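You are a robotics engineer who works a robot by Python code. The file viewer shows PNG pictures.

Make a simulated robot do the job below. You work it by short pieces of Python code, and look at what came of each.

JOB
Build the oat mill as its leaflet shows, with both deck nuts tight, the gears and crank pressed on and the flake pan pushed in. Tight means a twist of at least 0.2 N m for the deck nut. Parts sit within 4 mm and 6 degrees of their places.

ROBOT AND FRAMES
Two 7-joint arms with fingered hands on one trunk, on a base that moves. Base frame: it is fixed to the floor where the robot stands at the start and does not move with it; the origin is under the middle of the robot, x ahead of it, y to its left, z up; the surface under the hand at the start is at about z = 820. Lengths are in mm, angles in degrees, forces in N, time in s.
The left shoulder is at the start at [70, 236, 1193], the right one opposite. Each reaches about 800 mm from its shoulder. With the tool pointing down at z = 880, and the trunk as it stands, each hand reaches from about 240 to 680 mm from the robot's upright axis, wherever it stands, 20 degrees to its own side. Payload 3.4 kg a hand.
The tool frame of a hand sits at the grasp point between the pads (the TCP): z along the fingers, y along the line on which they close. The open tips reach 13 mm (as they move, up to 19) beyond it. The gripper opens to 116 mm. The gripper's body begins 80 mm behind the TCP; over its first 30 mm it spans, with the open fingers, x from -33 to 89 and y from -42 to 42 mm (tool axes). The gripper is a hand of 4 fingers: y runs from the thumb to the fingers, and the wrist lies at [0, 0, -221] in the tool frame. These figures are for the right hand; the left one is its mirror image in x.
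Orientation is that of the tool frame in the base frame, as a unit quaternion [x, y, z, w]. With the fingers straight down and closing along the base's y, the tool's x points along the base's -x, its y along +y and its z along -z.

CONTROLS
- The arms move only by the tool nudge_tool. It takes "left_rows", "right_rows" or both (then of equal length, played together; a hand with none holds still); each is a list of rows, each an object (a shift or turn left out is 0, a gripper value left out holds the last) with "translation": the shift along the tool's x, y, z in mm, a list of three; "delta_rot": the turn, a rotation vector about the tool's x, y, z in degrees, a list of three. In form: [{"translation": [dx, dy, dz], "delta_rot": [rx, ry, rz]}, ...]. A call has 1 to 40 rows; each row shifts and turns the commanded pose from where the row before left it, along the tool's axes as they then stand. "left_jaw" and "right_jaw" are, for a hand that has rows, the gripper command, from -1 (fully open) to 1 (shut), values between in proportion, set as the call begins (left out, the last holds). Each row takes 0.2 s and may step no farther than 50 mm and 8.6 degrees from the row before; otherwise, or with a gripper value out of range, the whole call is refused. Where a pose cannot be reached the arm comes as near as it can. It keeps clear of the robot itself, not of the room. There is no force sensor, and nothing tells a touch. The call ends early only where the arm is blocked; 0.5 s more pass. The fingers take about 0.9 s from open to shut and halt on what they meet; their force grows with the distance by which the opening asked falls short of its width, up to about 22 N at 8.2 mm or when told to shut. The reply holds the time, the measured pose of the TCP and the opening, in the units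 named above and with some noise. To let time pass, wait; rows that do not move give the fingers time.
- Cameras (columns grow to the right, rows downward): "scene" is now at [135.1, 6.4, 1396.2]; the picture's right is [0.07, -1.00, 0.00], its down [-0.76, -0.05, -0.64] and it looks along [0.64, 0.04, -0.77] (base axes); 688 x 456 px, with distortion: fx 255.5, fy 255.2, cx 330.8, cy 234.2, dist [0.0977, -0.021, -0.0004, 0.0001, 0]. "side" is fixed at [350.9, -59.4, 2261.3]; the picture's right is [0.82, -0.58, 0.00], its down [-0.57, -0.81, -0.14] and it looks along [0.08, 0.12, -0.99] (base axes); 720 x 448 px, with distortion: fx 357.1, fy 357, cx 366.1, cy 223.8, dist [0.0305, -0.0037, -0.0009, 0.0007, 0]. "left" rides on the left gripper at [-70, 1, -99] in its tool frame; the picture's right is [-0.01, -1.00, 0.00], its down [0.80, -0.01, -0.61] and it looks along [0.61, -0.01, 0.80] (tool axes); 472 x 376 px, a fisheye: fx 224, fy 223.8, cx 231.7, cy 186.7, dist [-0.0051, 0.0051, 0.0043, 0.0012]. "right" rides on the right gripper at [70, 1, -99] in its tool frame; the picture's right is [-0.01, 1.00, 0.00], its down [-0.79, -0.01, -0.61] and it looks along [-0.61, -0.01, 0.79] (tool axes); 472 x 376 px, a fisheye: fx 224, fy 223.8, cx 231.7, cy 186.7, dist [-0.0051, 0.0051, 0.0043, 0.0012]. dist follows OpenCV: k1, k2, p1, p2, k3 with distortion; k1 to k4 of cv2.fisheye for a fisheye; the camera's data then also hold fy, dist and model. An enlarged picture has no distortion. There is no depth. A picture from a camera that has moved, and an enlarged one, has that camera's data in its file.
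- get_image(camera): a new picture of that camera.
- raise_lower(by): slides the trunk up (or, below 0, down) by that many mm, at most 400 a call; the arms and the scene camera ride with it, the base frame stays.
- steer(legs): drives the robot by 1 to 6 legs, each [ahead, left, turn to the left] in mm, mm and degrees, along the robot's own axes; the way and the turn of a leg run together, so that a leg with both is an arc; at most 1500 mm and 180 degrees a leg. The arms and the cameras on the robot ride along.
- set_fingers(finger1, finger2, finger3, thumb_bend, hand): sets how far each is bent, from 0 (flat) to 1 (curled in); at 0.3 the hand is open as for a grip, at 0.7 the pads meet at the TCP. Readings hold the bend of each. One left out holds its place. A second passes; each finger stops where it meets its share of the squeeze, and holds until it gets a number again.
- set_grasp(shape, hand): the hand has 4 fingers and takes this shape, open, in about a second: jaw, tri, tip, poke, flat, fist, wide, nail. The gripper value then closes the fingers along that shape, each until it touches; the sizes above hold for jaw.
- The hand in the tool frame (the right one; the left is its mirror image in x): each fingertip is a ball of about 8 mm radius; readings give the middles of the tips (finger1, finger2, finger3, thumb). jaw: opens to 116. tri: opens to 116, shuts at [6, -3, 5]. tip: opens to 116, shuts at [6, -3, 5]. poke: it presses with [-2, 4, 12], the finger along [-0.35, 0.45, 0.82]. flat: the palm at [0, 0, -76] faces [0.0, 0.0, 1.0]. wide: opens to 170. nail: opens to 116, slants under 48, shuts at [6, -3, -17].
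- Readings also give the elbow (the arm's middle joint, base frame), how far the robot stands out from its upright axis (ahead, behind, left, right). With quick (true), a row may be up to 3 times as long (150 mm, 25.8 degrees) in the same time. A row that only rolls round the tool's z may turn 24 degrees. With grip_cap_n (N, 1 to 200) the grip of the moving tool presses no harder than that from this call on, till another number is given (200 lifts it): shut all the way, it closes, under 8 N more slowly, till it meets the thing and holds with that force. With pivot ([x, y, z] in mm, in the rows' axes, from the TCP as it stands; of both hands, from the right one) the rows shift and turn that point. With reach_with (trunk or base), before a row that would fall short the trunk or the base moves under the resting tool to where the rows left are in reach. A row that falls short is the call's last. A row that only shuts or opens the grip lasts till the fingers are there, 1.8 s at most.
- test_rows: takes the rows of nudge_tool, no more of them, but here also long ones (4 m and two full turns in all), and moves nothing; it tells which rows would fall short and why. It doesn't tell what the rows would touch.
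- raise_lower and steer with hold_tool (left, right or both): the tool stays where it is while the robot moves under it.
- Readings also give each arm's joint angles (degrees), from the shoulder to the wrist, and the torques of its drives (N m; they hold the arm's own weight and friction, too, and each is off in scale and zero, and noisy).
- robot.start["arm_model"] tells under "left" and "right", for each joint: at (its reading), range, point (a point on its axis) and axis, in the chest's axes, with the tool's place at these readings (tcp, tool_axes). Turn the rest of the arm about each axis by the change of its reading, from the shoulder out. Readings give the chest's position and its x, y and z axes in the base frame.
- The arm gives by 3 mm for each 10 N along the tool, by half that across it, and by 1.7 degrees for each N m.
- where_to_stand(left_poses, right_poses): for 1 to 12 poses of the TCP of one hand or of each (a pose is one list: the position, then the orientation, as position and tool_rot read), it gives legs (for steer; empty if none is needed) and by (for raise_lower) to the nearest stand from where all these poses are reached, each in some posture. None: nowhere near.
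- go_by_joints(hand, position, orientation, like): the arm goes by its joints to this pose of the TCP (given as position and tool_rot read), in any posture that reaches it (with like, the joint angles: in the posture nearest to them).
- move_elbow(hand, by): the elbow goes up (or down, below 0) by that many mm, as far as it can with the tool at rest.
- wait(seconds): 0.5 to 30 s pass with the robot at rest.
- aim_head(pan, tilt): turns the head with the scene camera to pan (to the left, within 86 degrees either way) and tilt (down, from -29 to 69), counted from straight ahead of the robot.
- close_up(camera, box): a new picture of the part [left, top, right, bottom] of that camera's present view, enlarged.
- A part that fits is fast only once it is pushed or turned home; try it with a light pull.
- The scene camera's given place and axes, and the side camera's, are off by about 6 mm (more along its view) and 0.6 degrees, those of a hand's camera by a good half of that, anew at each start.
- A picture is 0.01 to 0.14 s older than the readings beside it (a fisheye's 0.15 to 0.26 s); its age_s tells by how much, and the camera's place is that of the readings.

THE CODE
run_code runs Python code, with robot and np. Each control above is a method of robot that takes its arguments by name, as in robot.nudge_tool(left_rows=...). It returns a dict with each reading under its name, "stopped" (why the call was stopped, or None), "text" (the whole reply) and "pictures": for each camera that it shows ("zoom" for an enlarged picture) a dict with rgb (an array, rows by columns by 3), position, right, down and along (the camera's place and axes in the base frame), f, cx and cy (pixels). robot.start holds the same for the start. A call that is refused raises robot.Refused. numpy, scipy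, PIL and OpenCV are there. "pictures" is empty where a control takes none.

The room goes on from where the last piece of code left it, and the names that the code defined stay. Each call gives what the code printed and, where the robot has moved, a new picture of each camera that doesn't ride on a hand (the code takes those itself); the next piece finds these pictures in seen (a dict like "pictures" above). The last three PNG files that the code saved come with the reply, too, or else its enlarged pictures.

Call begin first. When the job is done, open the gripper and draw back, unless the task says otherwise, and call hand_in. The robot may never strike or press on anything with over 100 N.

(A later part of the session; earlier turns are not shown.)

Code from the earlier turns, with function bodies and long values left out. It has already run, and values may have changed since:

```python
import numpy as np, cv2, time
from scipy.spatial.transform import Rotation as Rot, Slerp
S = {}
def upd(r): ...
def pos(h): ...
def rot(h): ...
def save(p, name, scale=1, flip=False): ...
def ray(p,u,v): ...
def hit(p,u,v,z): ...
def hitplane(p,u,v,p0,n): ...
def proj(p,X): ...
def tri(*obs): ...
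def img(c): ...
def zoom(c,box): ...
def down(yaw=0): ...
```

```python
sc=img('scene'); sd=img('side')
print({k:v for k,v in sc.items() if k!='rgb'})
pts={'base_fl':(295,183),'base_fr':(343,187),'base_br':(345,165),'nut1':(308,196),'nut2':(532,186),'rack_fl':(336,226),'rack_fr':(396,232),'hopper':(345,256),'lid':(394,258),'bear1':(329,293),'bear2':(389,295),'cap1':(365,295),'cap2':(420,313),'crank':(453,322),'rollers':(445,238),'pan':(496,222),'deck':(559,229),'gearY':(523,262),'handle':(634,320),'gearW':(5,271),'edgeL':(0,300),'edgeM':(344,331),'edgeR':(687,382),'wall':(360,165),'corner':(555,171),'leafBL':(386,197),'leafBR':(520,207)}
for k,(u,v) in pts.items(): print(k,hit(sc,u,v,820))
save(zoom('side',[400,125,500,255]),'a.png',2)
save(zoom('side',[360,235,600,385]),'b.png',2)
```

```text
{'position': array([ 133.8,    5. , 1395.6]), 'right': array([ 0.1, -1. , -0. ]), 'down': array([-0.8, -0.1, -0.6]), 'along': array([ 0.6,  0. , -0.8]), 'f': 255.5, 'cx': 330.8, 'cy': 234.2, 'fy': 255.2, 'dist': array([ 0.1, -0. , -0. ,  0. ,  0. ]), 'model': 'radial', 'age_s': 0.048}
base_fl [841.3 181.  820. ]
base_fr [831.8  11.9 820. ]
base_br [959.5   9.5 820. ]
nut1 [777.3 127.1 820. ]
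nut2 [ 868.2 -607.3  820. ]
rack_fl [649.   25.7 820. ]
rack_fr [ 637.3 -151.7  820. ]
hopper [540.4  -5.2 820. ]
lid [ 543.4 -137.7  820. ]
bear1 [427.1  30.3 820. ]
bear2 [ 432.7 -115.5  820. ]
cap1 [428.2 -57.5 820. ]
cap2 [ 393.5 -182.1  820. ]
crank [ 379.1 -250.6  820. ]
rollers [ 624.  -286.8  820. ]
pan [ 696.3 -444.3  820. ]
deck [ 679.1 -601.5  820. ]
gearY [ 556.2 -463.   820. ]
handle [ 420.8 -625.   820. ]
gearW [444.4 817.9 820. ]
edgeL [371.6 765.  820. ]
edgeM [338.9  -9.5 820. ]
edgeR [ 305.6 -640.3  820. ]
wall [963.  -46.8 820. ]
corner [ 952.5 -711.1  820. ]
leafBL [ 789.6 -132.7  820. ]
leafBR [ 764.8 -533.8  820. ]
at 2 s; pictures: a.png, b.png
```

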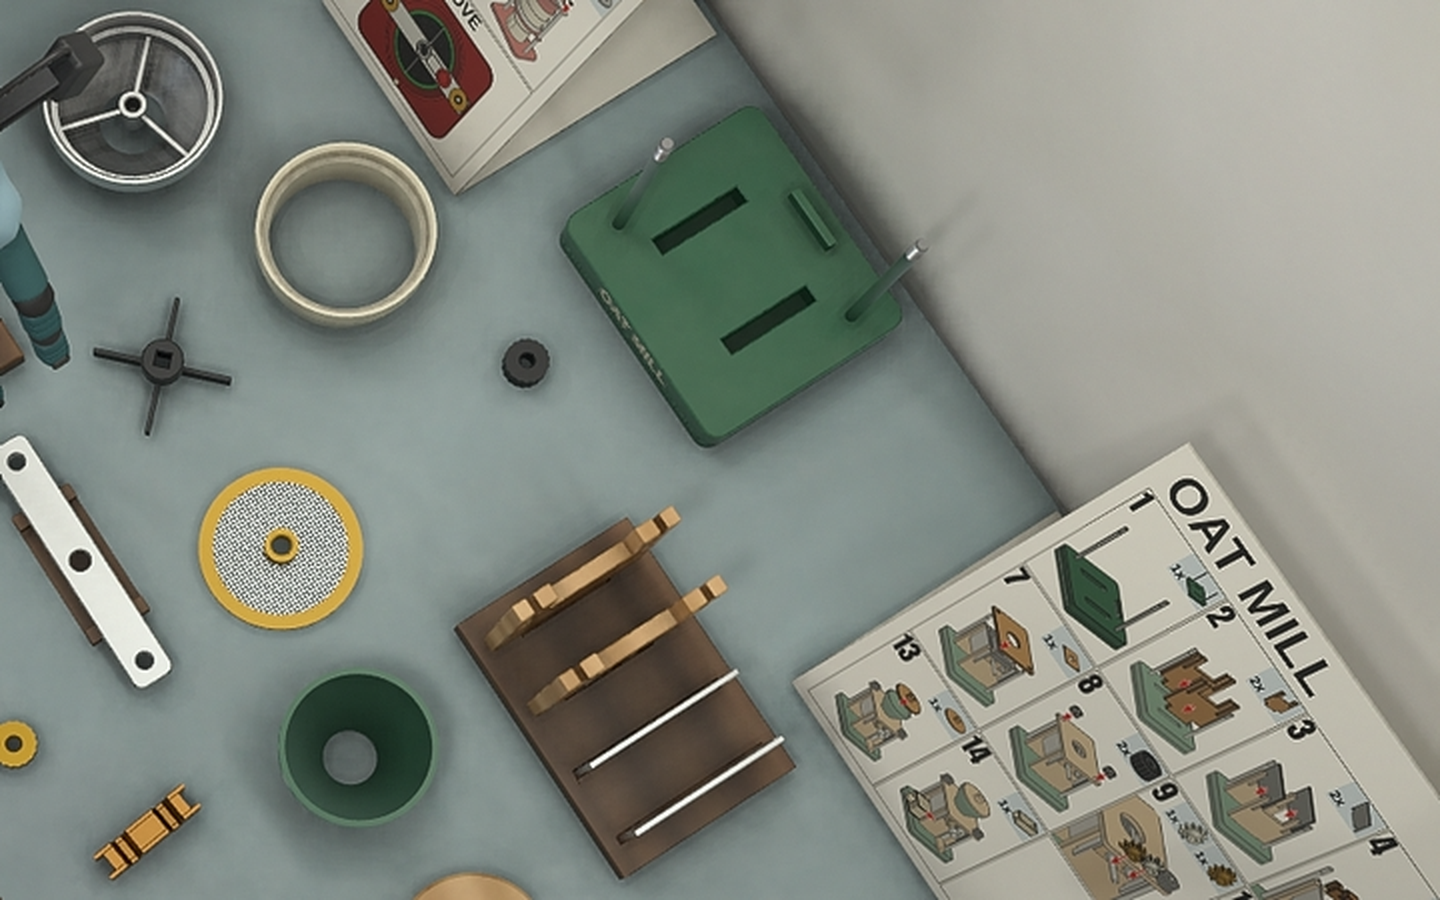

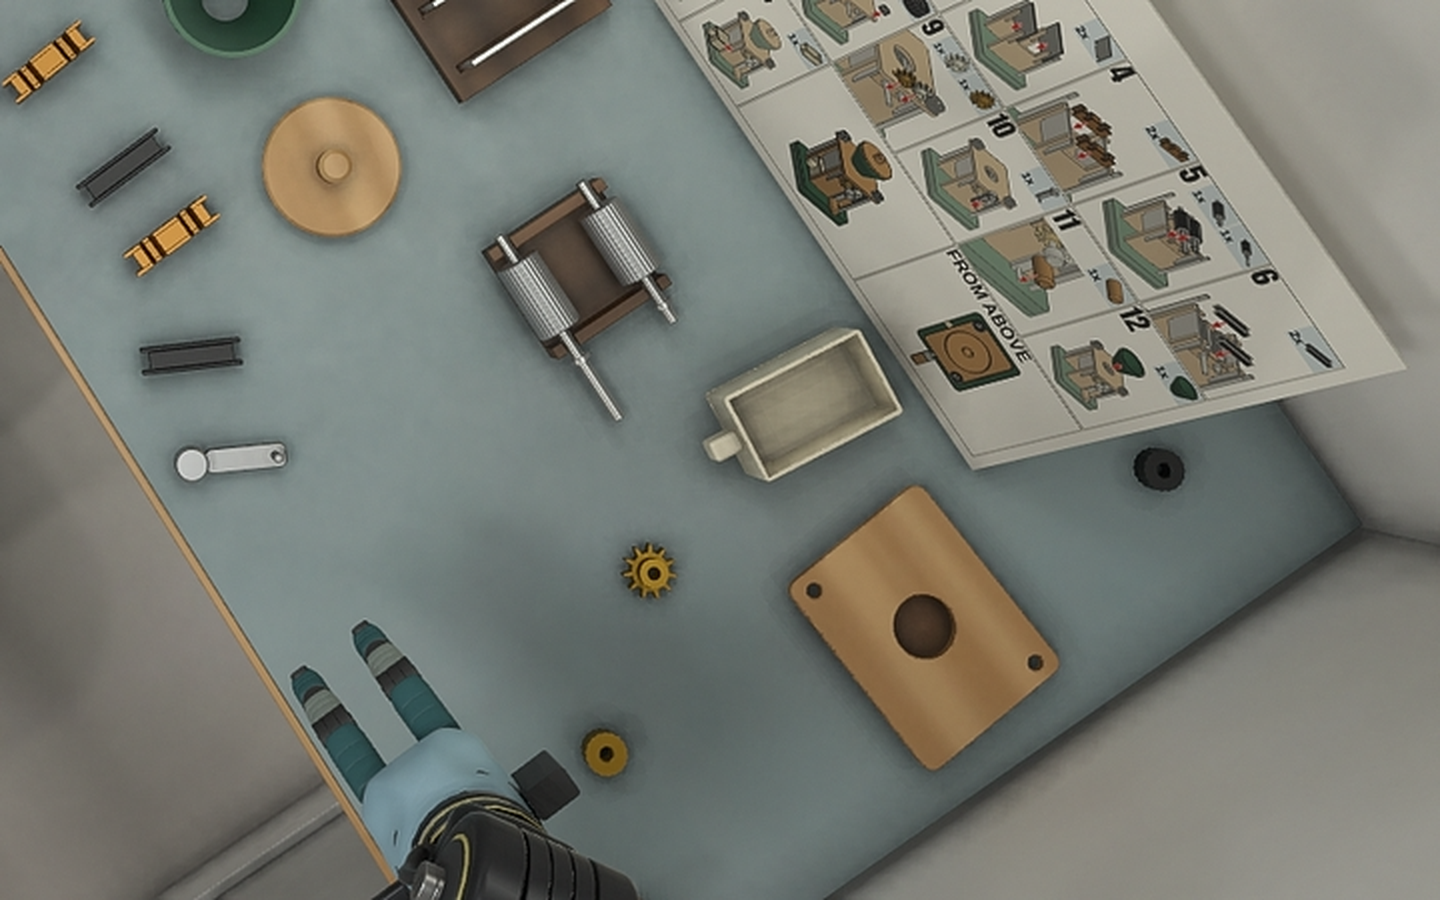

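```python
t=time.time()
for i in range(6):
    r=robot.wait(seconds=0.5); upd(r)
    print(r['clock'],r['right_position'],r['right_tool_rot'],r['left_position'],r['chest position'],r['robot x, y, heading'], r['right_joint torques'])
print(time.time()-t)
t=time.time()
for i in range(3):
    r=robot.get_image(camera='right'); p=r['pictures']['right']
    print(r.keys(), p['position'],np.round(p['along'],4).tolist())
print(time.time()-t)
import os; print(os.cpu_count(), cv2.__version__)
```

```text
2.5 [354.1, -381.0, 1173.9] [-0.001, 1.0, 0.0, -0.002] [481.2, 282.9, 1151.5] [2.0, -1.1, 1191.7] [-0.1, 1.9, -0.1] [5.18, -9.27, 5.63, -2.28, -0.03, 0.04, 0.03]
3.0 [354.2, -381.0, 1173.9] [-0.001, 1.0, 0.0, -0.002] [481.3, 282.9, 1151.4] [2.1, -1.1, 1191.7] [-0.1, 1.9, -0.1] [5.77, -8.37, 5.44, -2.1, -0.03, 0.06, 0.07]
3.5 [354.3, -380.9, 1173.9] [-0.001, 1.0, 0.0, -0.002] [481.3, 282.9, 1151.4] [2.1, -1.0, 1191.7] [-0.1, 1.9, -0.1] [5.58, -8.43, 5.84, -2.32, -0.02, 0.08, 0.02]
4.0 [354.3, -380.9, 1173.9] [-0.001, 1.0, 0.0, -0.002] [481.3, 282.9, 1151.4] [2.1, -1.0, 1191.7] [-0.1, 1.9, -0.1] [5.75, -8.29, 5.45, -2.12, 0.03, 0.09, -0.01]
4.5 [354.3, -380.9, 1173.9] [-0.001, 1.0, 0.0, -0.002] [481.3, 282.9, 1151.4] [2.1, -1.0, 1191.7] [-0.1, 1.9, -0.1] [5.73, -8.81, 5.76, -1.91, -0.05, 0.05, -0.01]
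5.1 [354.3, -380.9, 1173.9] [-0.001, 1.0, 0.0, -0.002] [481.3, 282.9, 1151.4] [2.1, -1.0, 1191.7] [-0.1, 1.9, -0.1] [5.97, -8.56, 5.46, -1.74, -0.02, 0.07, 0.04]
2.995861053466797
dict_keys(['stopped', 'text', 'taken', 'pictures']) [ 283.5 -381.8 1273.5] [0.6048, -0.0067, -0.7964]
dict_keys(['stopped', 'text', 'taken', 'pictures']) [ 283.5 -381.8 1273.5] [0.6048, -0.0067, -0.7964]
dict_keys(['stopped', 'text', 'taken', 'pictures']) [ 283.5 -381.8 1273.5] [0.6048, -0.0067, -0.7964]
2.8331656455993652
2 4.12.0
at 5 s; pictures: scene, side
```

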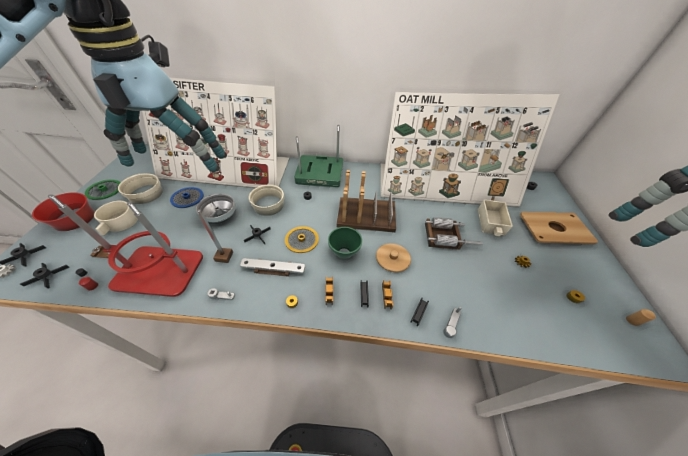

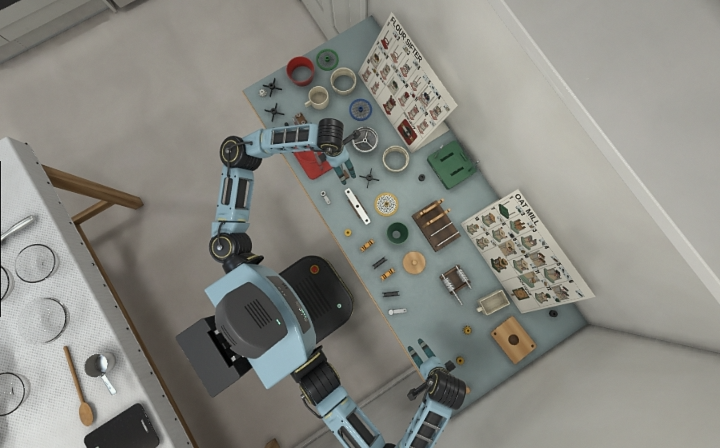

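```python
src2 = r'''
def mkrows(P0,R0,wps,step=30,rstep=7):
    rows=[];P=np.array(P0,float);R=R0
    for P1,R1 in wps:
        P1=np.array(P1,float) if P1 is not None else P
        R1=R1 if R1 is not None else R
        rv=(R.inv()*R1).as_rotvec(degrees=True)
        n=int(max(1,np.ceil(np.linalg.norm(P1-P)/step-1e-6),np.ceil(np.linalg.norm(rv)/rstep-1e-6)))
        d=(P1-P)/n
        for i in range(n):
            rows.append({'translation':[float(x) for x in R.inv().apply(d)],'delta_rot':[float(x) for x in rv/n]})
            R=R*Rot.from_rotvec(rv/n,degrees=True)
        P=P1;R=R1
    return rows
def brief(h):
    e=(rot(h)*down().inv()).as_euler('ZYX',degrees=True)
    return f"{h} p={pos(h)} ypr={e} gap={S[h+'_finger_gap']} j={np.round(S[h+' joint angles'.replace(' ','_',1)]).astype(int).tolist()} elbow={np.round(S[h+'_elbow']).astype(int).tolist()}"
class Stop(Exception): pass
def play(h,rows,jaw=None,quiet=False,**kw):
    for i in range(0,len(rows),40):
        a={h+'_rows':rows[i:i+40]}
        if jaw is not None and i==0: a[h+'_jaw']=float(jaw)
        r=upd(robot.nudge_tool(**a,**kw))
        if r['stopped']:
            print('STOPPED',r['stopped']);print(brief(h)); raise Stop(r['stopped'])
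    if not quiet: print(brief(h))
    return r
def path(h,wps,step=30,rstep=7,**kw):
    return play(h,mkrows(pos(h),rot(h),wps,step,rstep),**kw)
def go(h,P=None,R=None,step=30,rstep=7,**kw):
    return path(h,[(P,R)],step,rstep,**kw)
def rel(h,d,step=10,**kw):
    return go(h,pos(h)+np.array(d,float),None,step,**kw)
def test(h,wps):
    rows=mkrows(pos(h),rot(h),wps,step=45,rstep=8.5)
    if len(rows)>40: rows=mkrows(pos(h),rot(h),wps,step=120,rstep=25)
    r=robot.test_rows(**{h+'_rows':rows}); print(len(rows),'rows:',r['text']); return r
def jaw(h,v,n=1,**kw):
    return play(h,[{'translation':[0,0,0]}]*n,jaw=v,**kw)
def ori(yaw=0,pitch=0,roll=0):
    # pitch<0 tips the fingers ahead (away from the robot at yaw 0)
    return Rot.from_euler('ZYX',[yaw,pitch,roll],degrees=True)*down()
'''
open('h2.py','w').write(src2); exec(src2)
r=upd(robot.raise_lower(by=100)); print(brief('right'),brief('left'),sep='\n')
print(ori(0,-20).apply([0,0,1]))
test('right',[([520,-330,1100],ori(0,-20))])
go('right',[520,-330,1100],ori(0,-20))
r=upd(robot.set_grasp(shape='flat',hand='right'))
p=img('right'); save(p,'a.png',2,flip=True)
```

```text
right p=[ 354.9 -382.2 1273.3] ypr=[0.1 0.3 0. ] gap=115.8 j=[163, 79, -131, 111, -67, 115, 122] elbow=[112, -503, 1355]
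left p=[ 483.9  283.4 1250.3] ypr=[0.  0.2 0. ] gap=115.7 j=[102, 53, -74, 90, -82, 115, -50] elbow=[250, 437, 1339]
[ 0.3  0.  -0.9]
6 rows: every row is in reach
right fingertips at the last pose, as now bent (base frame): [[503.0, -264.0, 1091.0], [539.0, -264.0, 1104.0], [538.0, -396.0, 1104.0], [503.0, -396.0, 1091.0]]
right p=[ 519.4 -329.5 1101.8] ypr=[ -0.3 -20.    0.2] gap=115.8 j=[120, 70, -121, 109, -94, 68, 130] elbow=[176, -487, 1341]
at 11 s; pictures: scene, side, a.png
```

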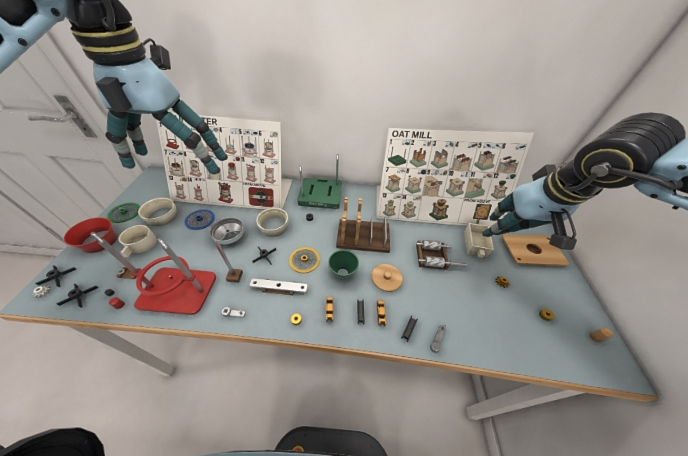

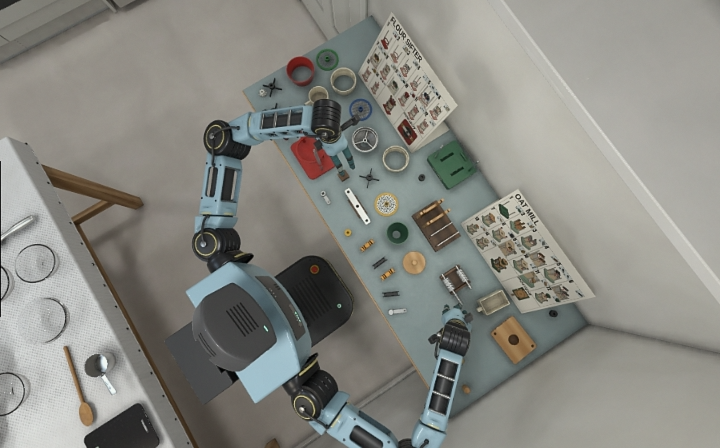

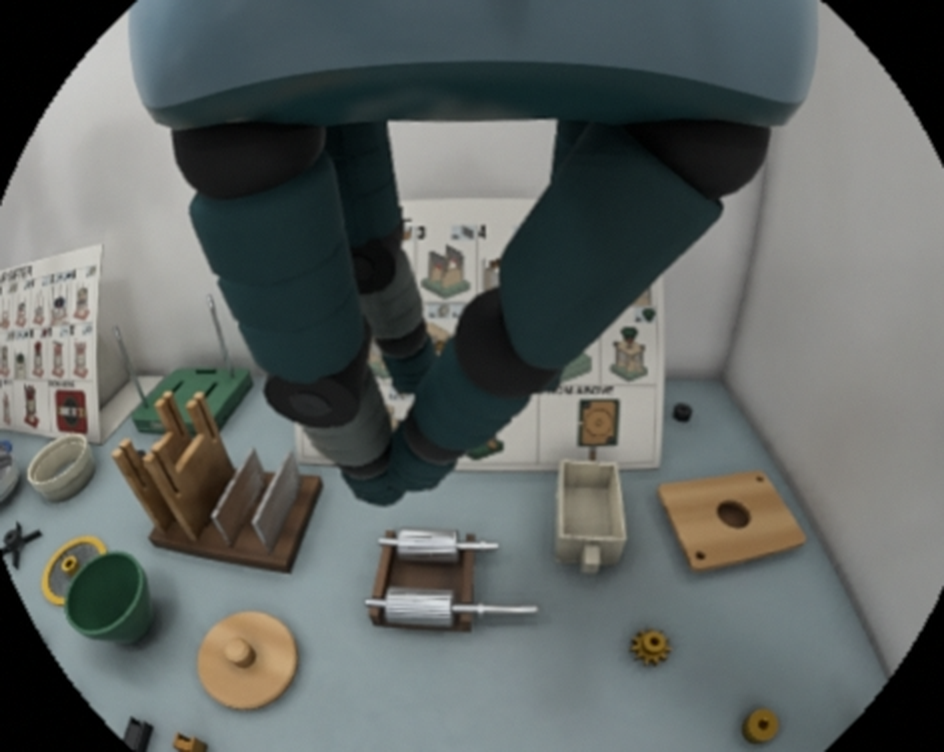

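```python
src3 = r'''
CAMP={'right':np.array([70,1,-99.]),'left':np.array([-70,1,-99.])}
CAMD={'right':np.array([-0.606,-0.006,0.795]),'left':np.array([0.606,-0.006,0.795])}
def box_for(p,X,pad=4,minw=0):
    uv=proj(p,X); lo=uv.min(0)-pad; hi=uv.max(0)+pad
    H,W=p['rgb'].shape[:2]
    c=(lo+hi)/2; s=np.maximum((hi-lo)/2,minw/2*np.array([1,H/W]))
    lo=np.maximum(c-s,0);hi=np.minimum(c+s,[W,H])
    return [lo[0],lo[1],hi[0],hi[1]]
def cube(c,r):
    r=np.ones(3)*r
    return np.array(c,float)+np.array([[a,b,d] for a in(-1,1) for b in(-1,1) for d in(-1,1)])*r
'''
open('h3.py','w').write(src3); exec(src3)
upd(robot.set_grasp(shape='wide',hand='right'))
sc=img('scene'); 
zs=zoom('scene',[370,120,540,235]); save(zs,'a.png')
p=img('right'); save(p,'b.png',2,flip=True)
zr=zoom('right',[130,110,340,290]); save(zr,'c.png',1.5,flip=True); print({k:(v if k!='rgb' else v.shape) for k,v in zr.items()})
```

```text
{'position': array([ 420.1, -329.1, 1172.2]), 'right': array([0., 1., 0.]), 'down': array([ 0.5, -0. ,  0.8]), 'along': array([ 0.8, -0. , -0.5]), 'f': 428.0, 'cx': 227.1, 'cy': 202.4, 'age_s': 0.17, 'rgb': (472, 472, 3)}
at 12 s; pictures: scene, side, a.png, b.png, c.png
```

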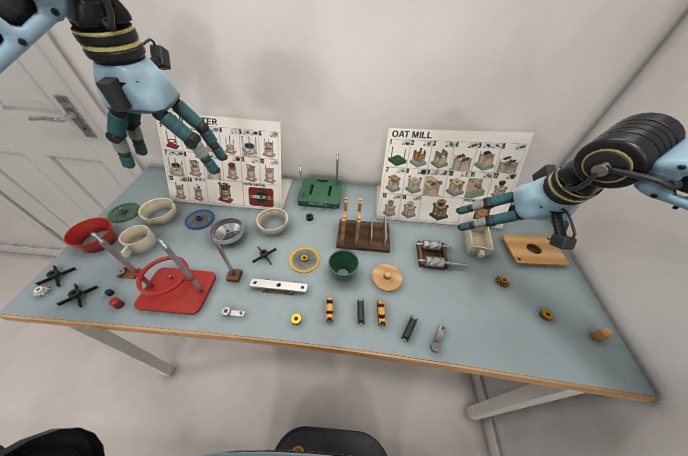

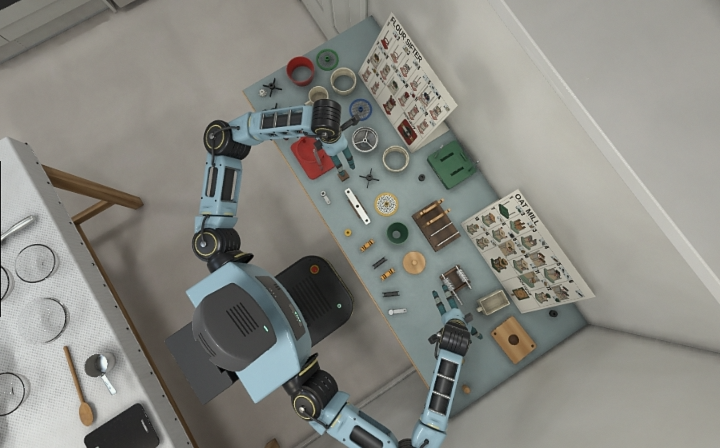

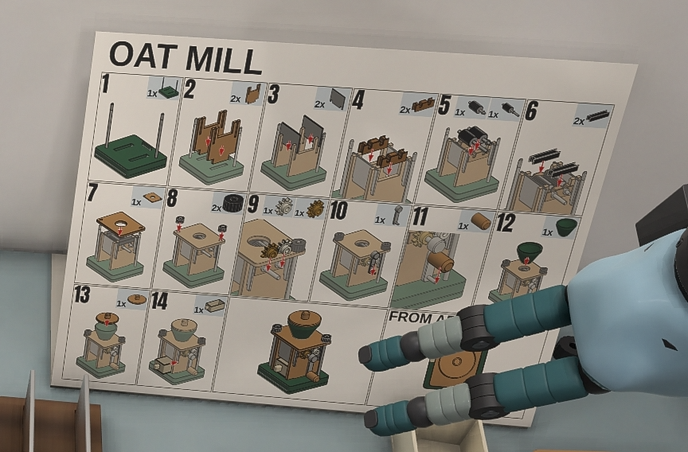

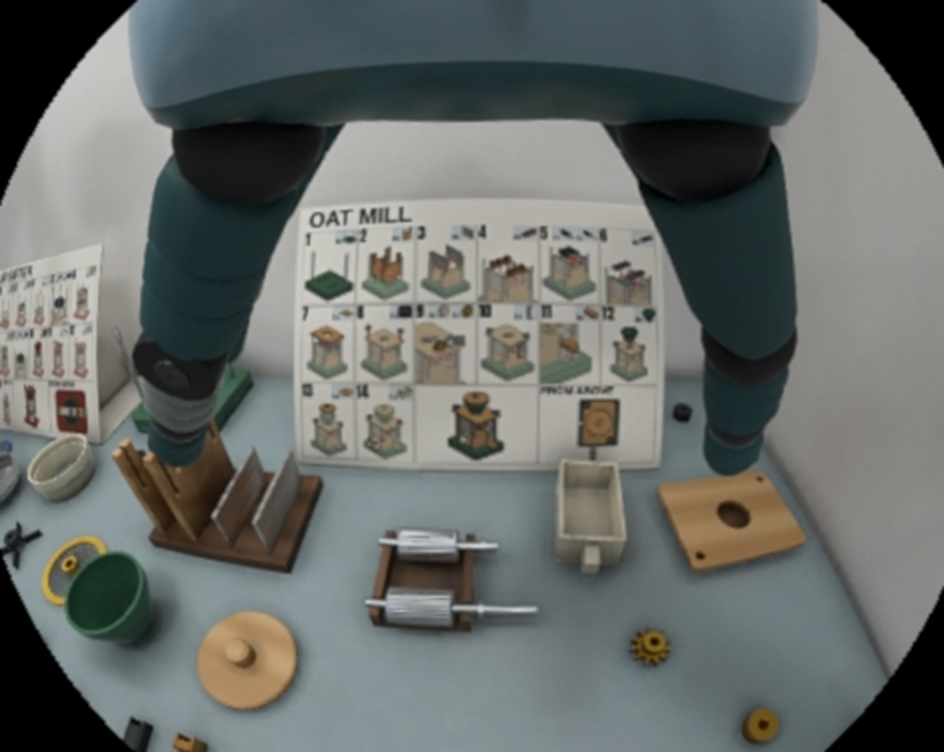

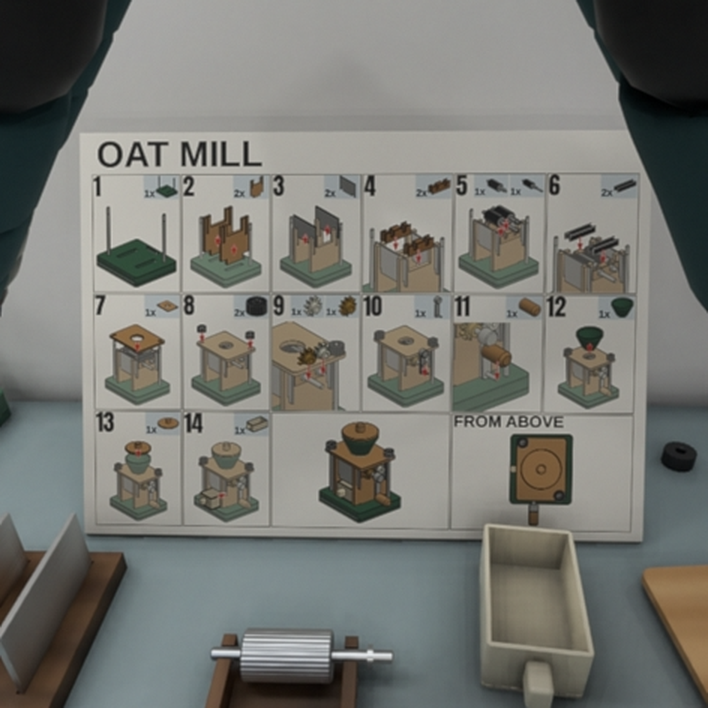

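```python
src4 = r'''
def look_pose(h,C,T,roll=0):
    # tool pose that puts the camera at C looking at T; roll 0 = camera under the hand
    C=np.array(C,float);a=np.array(T,float)-C;a/=np.linalg.norm(a)
    y=np.cross([0,0,1.],a);y/=np.linalg.norm(y)
    y=Rot.from_rotvec(a*np.radians(roll)).apply(y)
    at=CAMD[h]/np.linalg.norm(CAMD[h]); yt=np.array([0,1.,0]);yt=yt-at*(yt@at);yt/=np.linalg.norm(yt)
    if h=='left': y=-y
    R=Rot.from_matrix(np.stack([a,y,np.cross(a,y)],1)@np.stack([at,yt,np.cross(at,yt)],1).T)
    return C-R.apply(CAMP[h]),R
def ypr(R): return (R*down().inv()).as_euler('ZYX',degrees=True)
'''
open('h4.py','w').write(src4); exec(src4)
LC=np.array([825,-335,950.])
LCORN=np.array([[790,-133,822],[765,-534,822],[895,-140,1085],[870,-540,1085.]])
views=[([420,-330,1170],0),([450,-300,1100],45),([450,-330,1120],90),([480,-150,1180],30),([500,-120,1100],-10),([470,-250,1050],-45),([450,-330,1130],-80),([500,-450,1150],-30),([560,-330,1250],0),([430,-400,1000],10)]
wps=[]
for C,ro in views:
    P,R=look_pose('right',C,LC,ro); print(P,ypr(R)); wps.append((P,R))
test('right',wps)
```

```text
[ 524.4 -331.6 1108.3] [ -0.5 -24.2   0.2]
[ 561.2 -307.5 1052.1] [-41.3 -17.5  43.7]
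[ 560.3 -327.1 1069.7] [-55.9  14.3  70.5]
[ 571.2 -196.7 1115.3] [-52.5 -16.8  27. ]
[ 592.5 -182.4 1052.5] [-24.  -30.8 -10.7]
[ 582.2 -280.2 1015.2] [ 24.2 -22.3 -47.3]
[ 559.  -335.8 1077.1] [ 51.6   8.1 -63.4]
[ 597.9 -417.9 1086.1] [ 44.2 -16.9 -26.7]
[ 637.  -331.7 1156.3] [-0.9 -4.1  0.3]
[ 548.  -380.1  980.7] [ -1.6 -44.6  14.1]
20 rows: every row is in reach
right fingertips at the last pose, as now bent (base frame): [[514.0, -293.0, 991.0], [541.0, -294.0, 1018.0], [568.0, -473.0, 987.0], [543.0, -468.0, 959.0]]
at 12 s; pictures: scene, side
```

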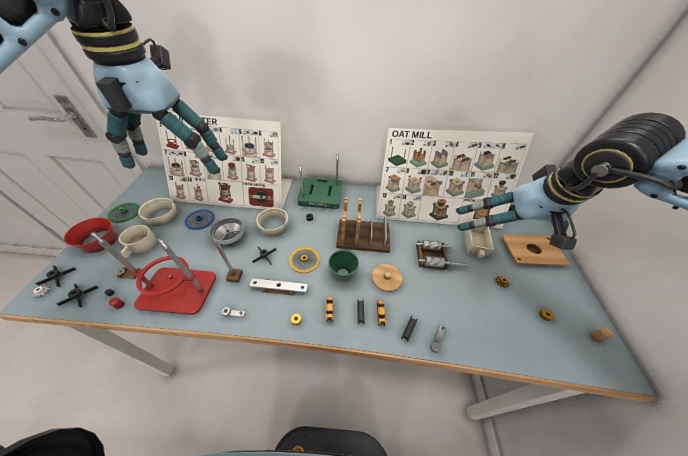

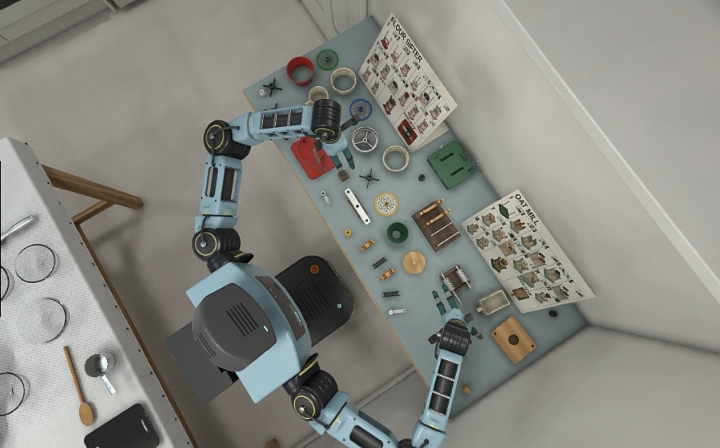

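```python
print(hit(sc,657,402,820),hit(sc,533,222,820))
for P,R in wps: print(P, P+R.apply([0,0,-221]), min((P+R.apply([a,b,0]))[2] for a in(-33,33) for b in (-103,103)))
CAL=[]
def calview(h,X=LCORN):
    upd(robot.wait(seconds=0.5))
    p=img(h)
    z=zoom(h,box_for(p,X))
    CAL.append(dict(cam=h,P=pos(h),R=rot(h),p=p,z=z))
    return z
z=calview('right'); print({k:(np.round(v,4).tolist() if k!='rgb' else v.shape) for k,v in z.items()}); print({k:(np.round(v,4).tolist() ) for k,v in CAL[-1]['p'].items() if k in('position','right','down','along')})
```

```text
[ 292.  -667.9  820. ] [ 805.5 -644.1  820. ]
[ 524.4 -331.6 1108.3] [ 433.9 -331.5 1310. ] 1094.5359609947632
[ 561.2 -307.5 1052.1] [ 424.3 -390.6 1204.5] 974.3230599270832
[ 560.3 -327.1 1069.7] [ 398.  -458.9 1141.3] 967.5088429054949
[ 571.2 -196.7 1115.3] [ 457.2 -212.6 1303.9] 1061.0249595827188
[ 592.5 -182.4 1052.5] [ 507.5  -99.6 1239. ] 1019.1361993375918
[ 582.2 -280.2 1015.2] [ 463.7 -155.2 1153.7] 932.596672337857
[ 559.  -335.8 1077.1] [ 412.8 -202.1 1175.1] 981.2973167056803
[ 597.9 -417.9 1086.1] [ 487.7 -386.8 1275.1] 1032.2523543909863
[ 637.  -331.7 1156.3] [ 621.  -332.5 1376.7] 1153.4656155663802
[ 548.  -380.1  980.7] [ 396.  -429.7 1133.2] 939.6760889700339
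{'position': [420.1, -329.1, 1172.1], 'right': [0.0125, 0.9999, 0.0074], 'down': [0.5377, -0.013, 0.843], 'along': [0.843, -0.0066, -0.5378], 'f': 485.1, 'cx': 247.6, 'cy': 191.0, 'age_s': 0.181, 'rgb': (472, 472, 3)}
{'position': [420.1, -329.1, 1172.1], 'right': [0.0125, 0.9999, 0.0074], 'down': [0.5377, -0.013, 0.843], 'along': [0.843, -0.0066, -0.5378]}
at 12 s; pictures: scene, side, 047_zoom.png
```

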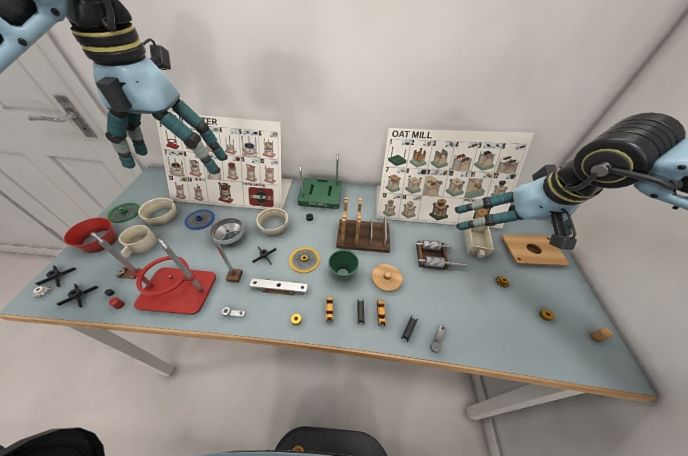

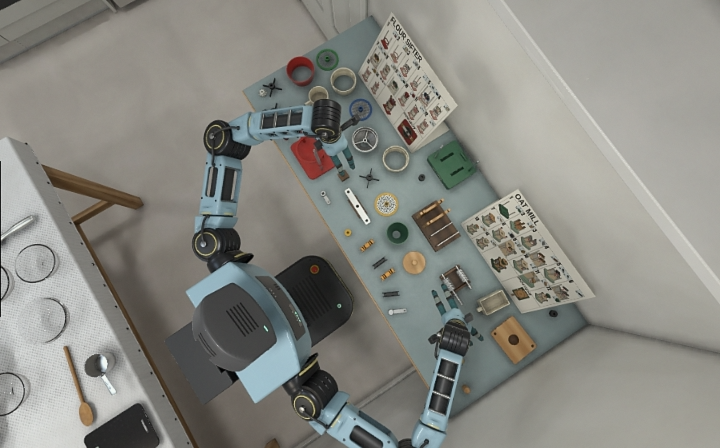

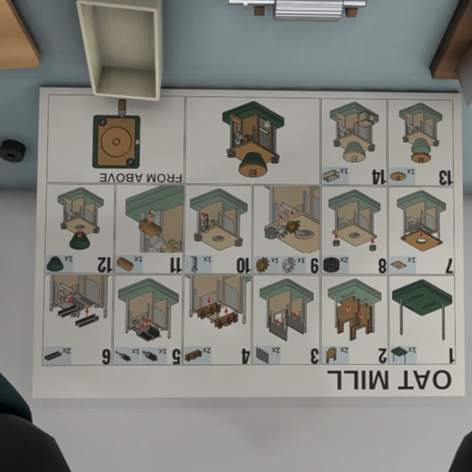

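```python
for P,R in wps[1:]:
    go('right',P,R); calview('right')
go('right',[430,-330,1120],ori(0,-10))
m=np.vstack([np.hstack([c['z']['rgb'][::2,::2] for c in CAL[i:i+5]]) for i in (0,5)]); save(m,'a.png')
```

```text
right p=[ 561.3 -308.2 1053.5] ypr=[-41.1 -17.8  44. ] gap=168.1 j=[103, 78, -120, 106, -85, 26, 146] elbow=[153, -498, 1298]
right p=[ 561.6 -326.3 1068.7] ypr=[-56.2  14.2  70.6] gap=168.1 j=[72, 84, -98, 98, 6, 22, 84] elbow=[125, -505, 1273]
right p=[ 570.2 -196.  1116. ] ypr=[-52.5 -16.8  26.9] gap=168.1 j=[42, 30, -26, 109, -144, 101, 173] elbow=[253, -364, 1132]
right p=[ 593.2 -182.5 1052.7] ypr=[-24.  -31.1 -10.9] gap=168.1 j=[60, 24, -59, 88, -153, 106, 161] elbow=[302, -323, 1178]
right p=[ 580.5 -281.6 1014.9] ypr=[ 24.2 -22.2 -47.3] gap=168.1 j=[73, 42, -93, 99, -154, 94, 138] elbow=[284, -398, 1225]
right p=[ 558.6 -336.3 1076.2] ypr=[ 51.8   8.  -63.3] gap=168.1 j=[87, 54, -108, 114, -161, 94, 104] elbow=[250, -443, 1278]
right p=[ 598.7 -417.1 1086.3] ypr=[ 44.3 -16.7 -26.7] gap=168.1 j=[89, 69, -92, 92, -112, 64, 79] elbow=[196, -480, 1294]
right p=[ 638.1 -331.6 1155.7] ypr=[-1.3 -3.8  0.3] gap=168.1 j=[98, 30, -88, 39, -91, 95, 100] elbow=[317, -352, 1331]
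right p=[ 549.9 -380.9  981.9] ypr=[ -1.3 -44.9  14. ] gap=168.1 j=[65, 82, -92, 101, -106, 18, 113] elbow=[130, -501, 1269]
right p=[ 429.2 -328.1 1120.4] ypr=[ -0.  -10.2   0.2] gap=168.1 j=[82, 81, -74, 122, -93, 90, 130] elbow=[142, -502, 1293]
at 40 s; pictures: scene, side, a.png
```

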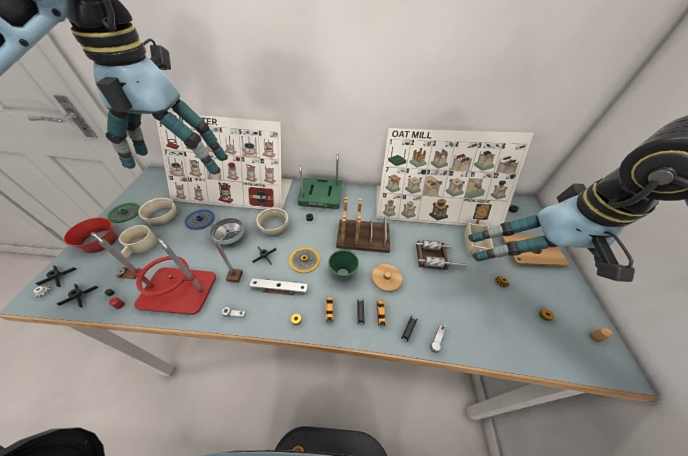

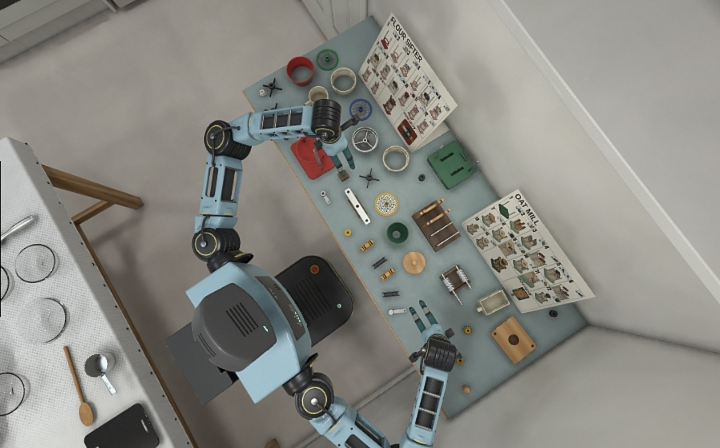

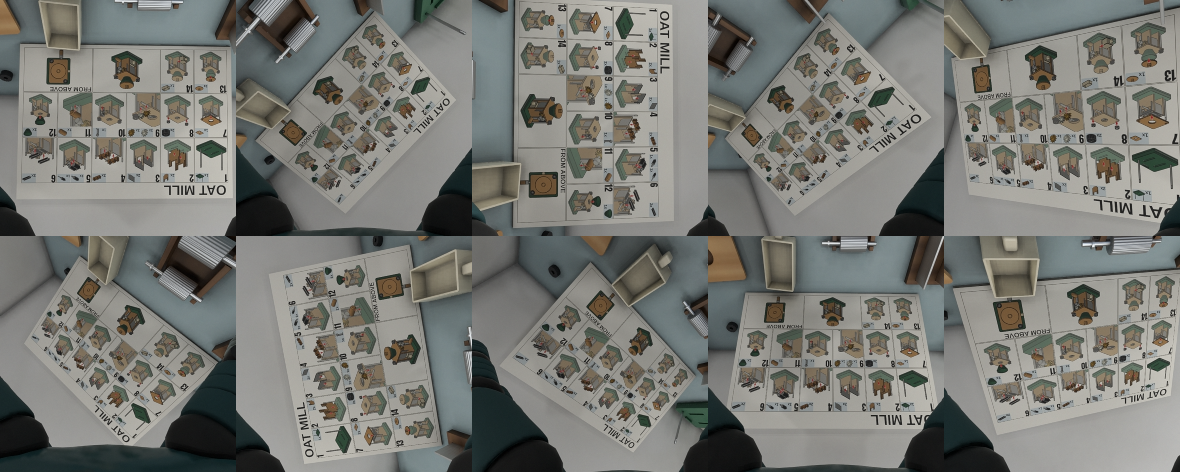

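```python
go('right',[330,-420,1150],ori(0,0))
for c in ('scene','side'):
    p=img(c); z=zoom(c,box_for(p,LCORN)); CAL.append(dict(cam=c,p=p,z=z))
upd(robot.set_grasp(shape='wide',hand='left'))
path('left',[([470,200,1220],ori(90)),([480,100,1180],ori(170))])
viewsL=[([450,-50,1200],0),([450,-150,1180],45),([470,-200,1150],80),([480,-150,1150],-40),([470,-180,1170],-80),([560,-200,1260],0),([450,-250,1120],20),([560,0,1150],-10),([430,-220,1050],-10)]
wpsL=[look_pose('left',C,LC,ro) for C,ro in viewsL]
for P,R in wpsL: print(P,ypr(R), P+R.apply([0,0,-221]), min((P+R.apply([a,b,0]))[2] for a in(-33,33) for b in (-103,103)))
test('left',wpsL)
```

```text
right p=[ 329.7 -420.8 1150.1] ypr=[ 0.2  0.1 -0.2] gap=168.1 j=[86, 101, -70, 123, -81, 103, 113] elbow=[47, -510, 1300]
left p=[ 479.5   99.7 1180.3] ypr=[170.1   0.1  -0. ] gap=168.8 j=[115, 30, -102, 92, -69, 91, 140] elbow=[301, 349, 1388]
[ 533.8 -113.3 1139.4] [142.5  24.7   0.2] [ 460.8  -56.5 1340.1] 1125.259424429509
[ 545.4 -193.4 1119.1] [118.5  11.4 -39. ] [ 407.  -229.9 1287.4] 1049.016425116042
[ 571.5 -234.  1093.1] [106.6  -9.4 -61.7] [ 389.9 -305.9 1196.5] 998.2554612660117
[ 572.5 -202.5 1091.8] [-176.3   15.6   36.7] [ 516.5  -73.9 1262.5] 1023.6414184087029
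[ 564.4 -225.8 1109.3] [-150.9  -10.1   60.8] [ 487.3  -48.  1215.4] 1014.9482814845819
[ 632.1 -236.4 1169.6] [152.8   6.5   0.2] [ 610.3 -224.1 1389.1] 1165.3717295508784
[ 556.9 -272.4 1067.4] [149.4  25.9 -20.2] [ 440.  -291.9 1253.9] 1020.9546279825333
[ 626.6  -84.9 1094.7] [137.   26.9  10.3] [ 581.5   11.2 1288.6] 1063.295165491943
[ 541.9 -253.1 1017.2] [173.6  38.2  12.5] [ 414.6 -190.7 1186.7] 979.2396373946591
23 rows: left hand would fall short: row 4, 5, 6, 7, 8, 9, 10, 15, 16, 17, 18, 19, 20, 23 (row 4: the arm would meet the robot's body; short by 31.0 mm and 15.0 degrees; no clear posture reaches the last pose from here; it does with the base 100.0 mm ahead and 0.0 to the left; it does with the tool turned by [-11.0, -9.0, -5.0] degrees about the base axes; with reach_with the robot looks for a place from which the rows are in reach)
left fingertips at the last pose, as now bent (base frame): [[495.0, -336.0, 1031.0], [525.0, -339.0, 1054.0], [570.0, -162.0, 1023.0], [540.0, -156.0, 1000.0]]
at 49 s; pictures: scene, side, 089_zoom.png, 091_zoom.png
```

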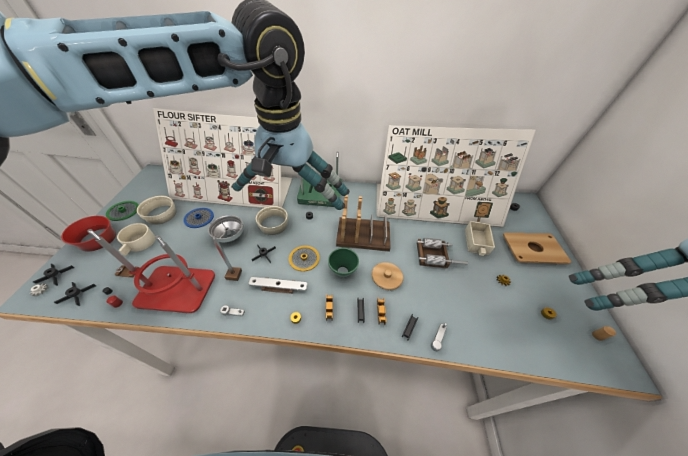

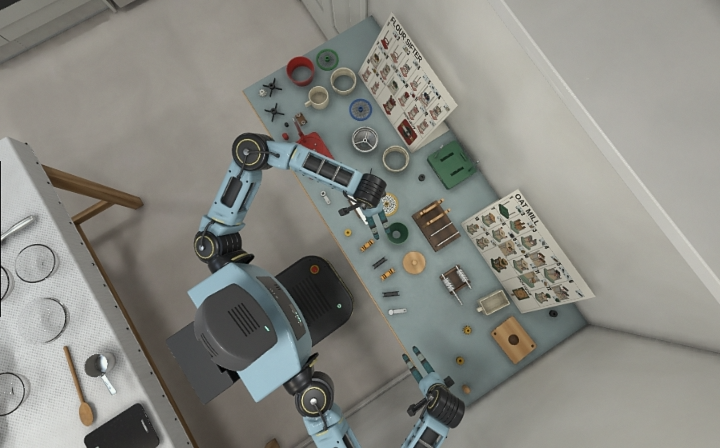

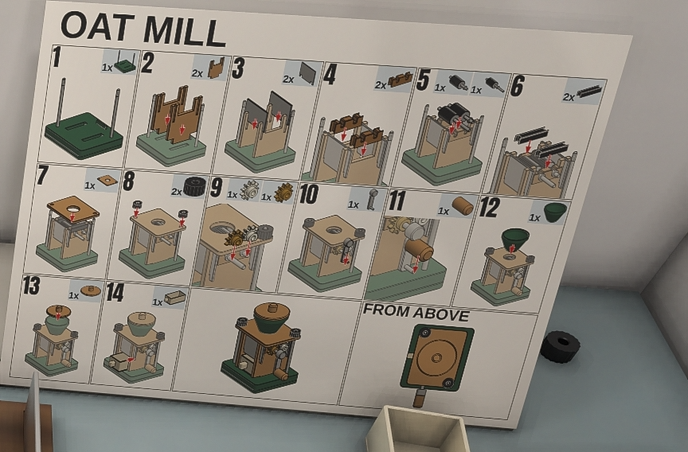

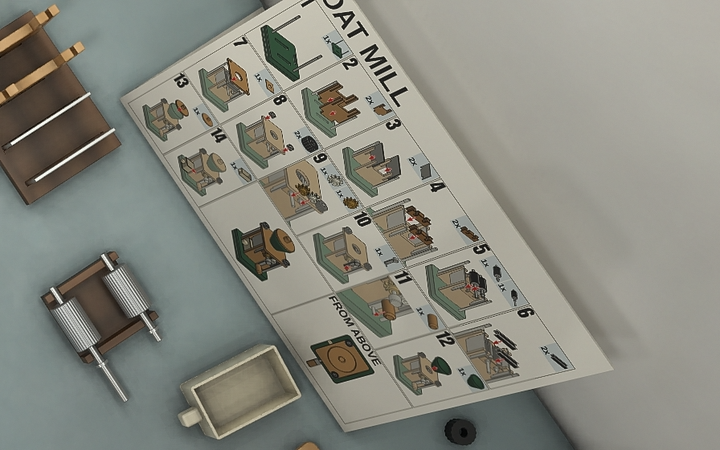

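```python
sc=img('scene'); sd=img('side')
print('rods',hit(sc,163,290,835),hit(sc,190,290,835))
print(hit(sc,166,201,820),hit(sc,281,211,820))
LC2=np.array([865,415,950.]); LCORN2=LCORN+np.array([40,750,0])
viewsL=[([480,380,1300],0),([520,400,1330],-45),([520,380,1330],-80),([520,330,1310],45),([520,400,1320],80),([520,100,1200],0),([620,400,1330],10),([560,50,1120],20)]
wpsL=[look_pose('left',C,LC2,ro) for C,ro in viewsL]
for P,R in wpsL: print(P,ypr(R), P+R.apply([0,0,-221]), min((P+R.apply([a,b,0]))[2] for a in(-33,33) for b in (-103,103)))
test('left',wpsL)
```

```text
rods [451.2 488.4 835. ] [454.6 417.4 835. ]
[813.  663.8 820. ] [794.1 235.7 820. ]
[ 566.5  388.1 1215.5] [-175.    10.5    0.2] [ 526.2  385.5 1432.7] 1209.0080978105207
[ 599.1  400.6 1238.1] [-143.4   -3.9   28.8] [ 546.4  493.8 1431.4] 1186.4215464950864
[ 600.9  384.  1239.8] [-117.5  -20.6   45.6] [ 486.1  505.1 1384.6] 1159.3481535394608
[ 599.9  353.  1221.7] [159.4  -2.2 -29.5] [ 568.5  248.5 1413.9] 1169.7528322015528
[ 602.1  407.9 1231.1] [125.6 -20.6 -45.5] [ 505.7  271.8 1376.2] 1150.7297030960326
[ 597.2  170.9 1139. ] [-137.8   24.5    0.2] [ 528.7  109.8 1340. ] 1125.0032927076938
[ 682.   404.8 1225.9] [175.3  -4.9  -5.1] [ 699.   383.6 1445.2] 1213.941311347594
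[ 631.   137.6 1075.5] [-148.4   29.9  -21.7] [ 586.5   14.5 1253.5] 1026.0450878952638
25 rows: left hand would fall short: row 21, 22, 23 (row 21: the arm is stretched; short by 5.0 mm and 1.0 degrees; another posture of the arm reaches the last pose; with reach_with the robot looks for a place from which the rows are in reach)
left fingertips at the last pose, as now bent (base frame): [[673.0, 57.0, 1046.0], [701.0, 75.0, 1065.0], [581.0, 204.0, 1125.0], [552.0, 188.0, 1107.0]]
at 49 s; pictures: scene, side
```

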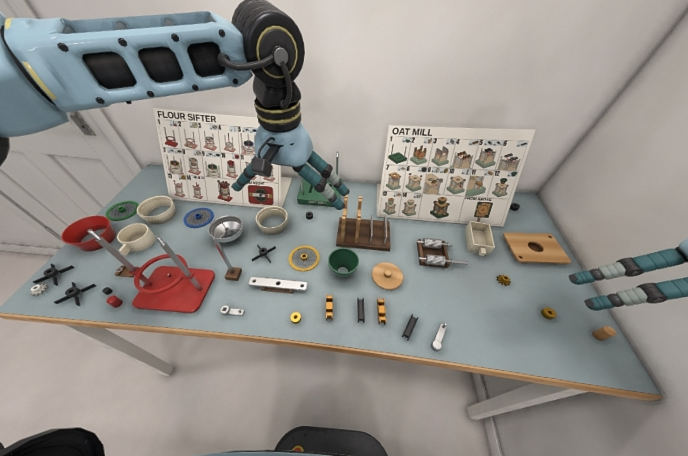

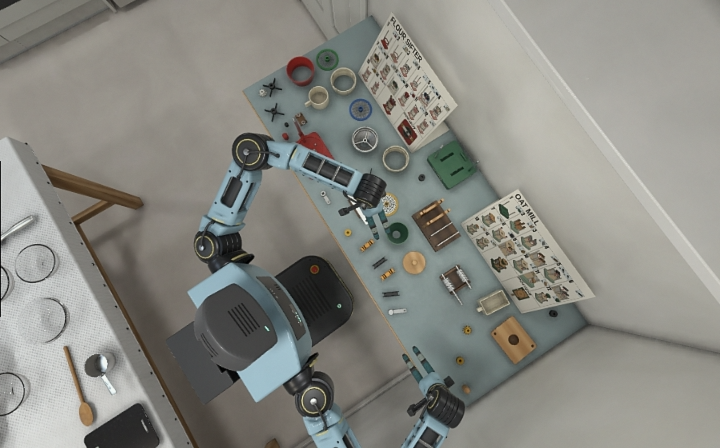

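```python
LCORN2=np.array([[813,664,822],[794,236,822],[925,660,1100],[905,230,1100.]])
for i,(P,R) in enumerate(wpsL):
    if i==6: continue
    go('left',P,R); calview('left',LCORN2); CAL[-1]['leaf']=2
for C,ro in [([470,-20,1200],0),([520,-60,1180],-40)]:
    P,R=look_pose('left',C,LC,ro); go('left',P,R); calview('left')
go('left',[400,150,1180],ori(180)); go('left',[330,400,1200],ori(180))
for c in ('scene','side'):
    p=img(c); z=zoom(c,box_for(p,LCORN2)); CAL.append(dict(cam=c,p=p,z=z,leaf=2))
    z=zoom(c,box_for(p,LCORN)); CAL.append(dict(cam=c,p=p,z=z))
L=[c for c in CAL if c['cam']=='left']; L=L+[L[-1]]
m=np.vstack([np.hstack([c['z']['rgb'][::2,::2] for c in L[i:i+5]]) for i in (0,5)]); save(m,'a.png')
import pickle; pickle.dump(CAL,open('cal.pkl','wb'))
```

```text
left p=[ 566.8  389.4 1213.8] ypr=[-175.4   10.1    0.3] gap=168.8 j=[116, 55, -105, 73, -81, 92, 111] elbow=[236, 446, 1368]
left p=[ 598.5  400.8 1239.1] ypr=[-143.2   -3.8   28.8] gap=168.8 j=[109, 52, -96, 46, -61, 92, 125] elbow=[254, 432, 1354]
left p=[ 600.2  382.6 1238.4] ypr=[-117.5  -20.6   45.5] gap=168.8 j=[105, 70, -93, 72, -53, 67, 159] elbow=[187, 484, 1324]
left p=[ 601.6  352.4 1222.7] ypr=[159.4  -2.1 -29.6] gap=168.8 j=[119, 34, -116, 68, -94, 97, 95] elbow=[286, 369, 1397]
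left p=[ 601.2  408.6 1230.7] ypr=[125.6 -20.5 -45.3] gap=168.8 j=[127, 48, -126, 92, -115, 85, 67] elbow=[242, 426, 1402]
left p=[ 595.6  171.1 1139.4] ypr=[-138.1   24.3   -0.1] gap=168.8 j=[74, 22, -57, 81, -137, 112, 173] elbow=[324, 312, 1232]
left p=[ 629.9  138.5 1075.8] ypr=[-148.3   29.8  -21.5] gap=168.8 j=[79, -2, -74, 42, -144, 105, 164] elbow=[340, 202, 1251]
left p=[ 548.1  -89.1 1140.2] ypr=[138.4  24.6   0.3] gap=168.8 j=[77, 4, -64, 78, -120, 88, 114] elbow=[342, 229, 1240]
left p=[ 597.9 -130.6 1117.3] ypr=[169.2  14.   35.5] gap=168.8 j=[74, -7, -50, 45, -107, 76, 115] elbow=[334, 181, 1233]
left p=[ 398.1  148.7 1179.8] ypr=[-179.8   -0.3    0.1] gap=168.8 j=[100, 48, -80, 116, -76, 102, 161] elbow=[270, 422, 1331]
left p=[ 332.9  400.5 1201.6] ypr=[179.7   0.1   0.1] gap=168.8 j=[97, 95, -72, 122, -77, 111, 118] elbow=[73, 507, 1305]
at 84 s; pictures: scene, side, a.png
```

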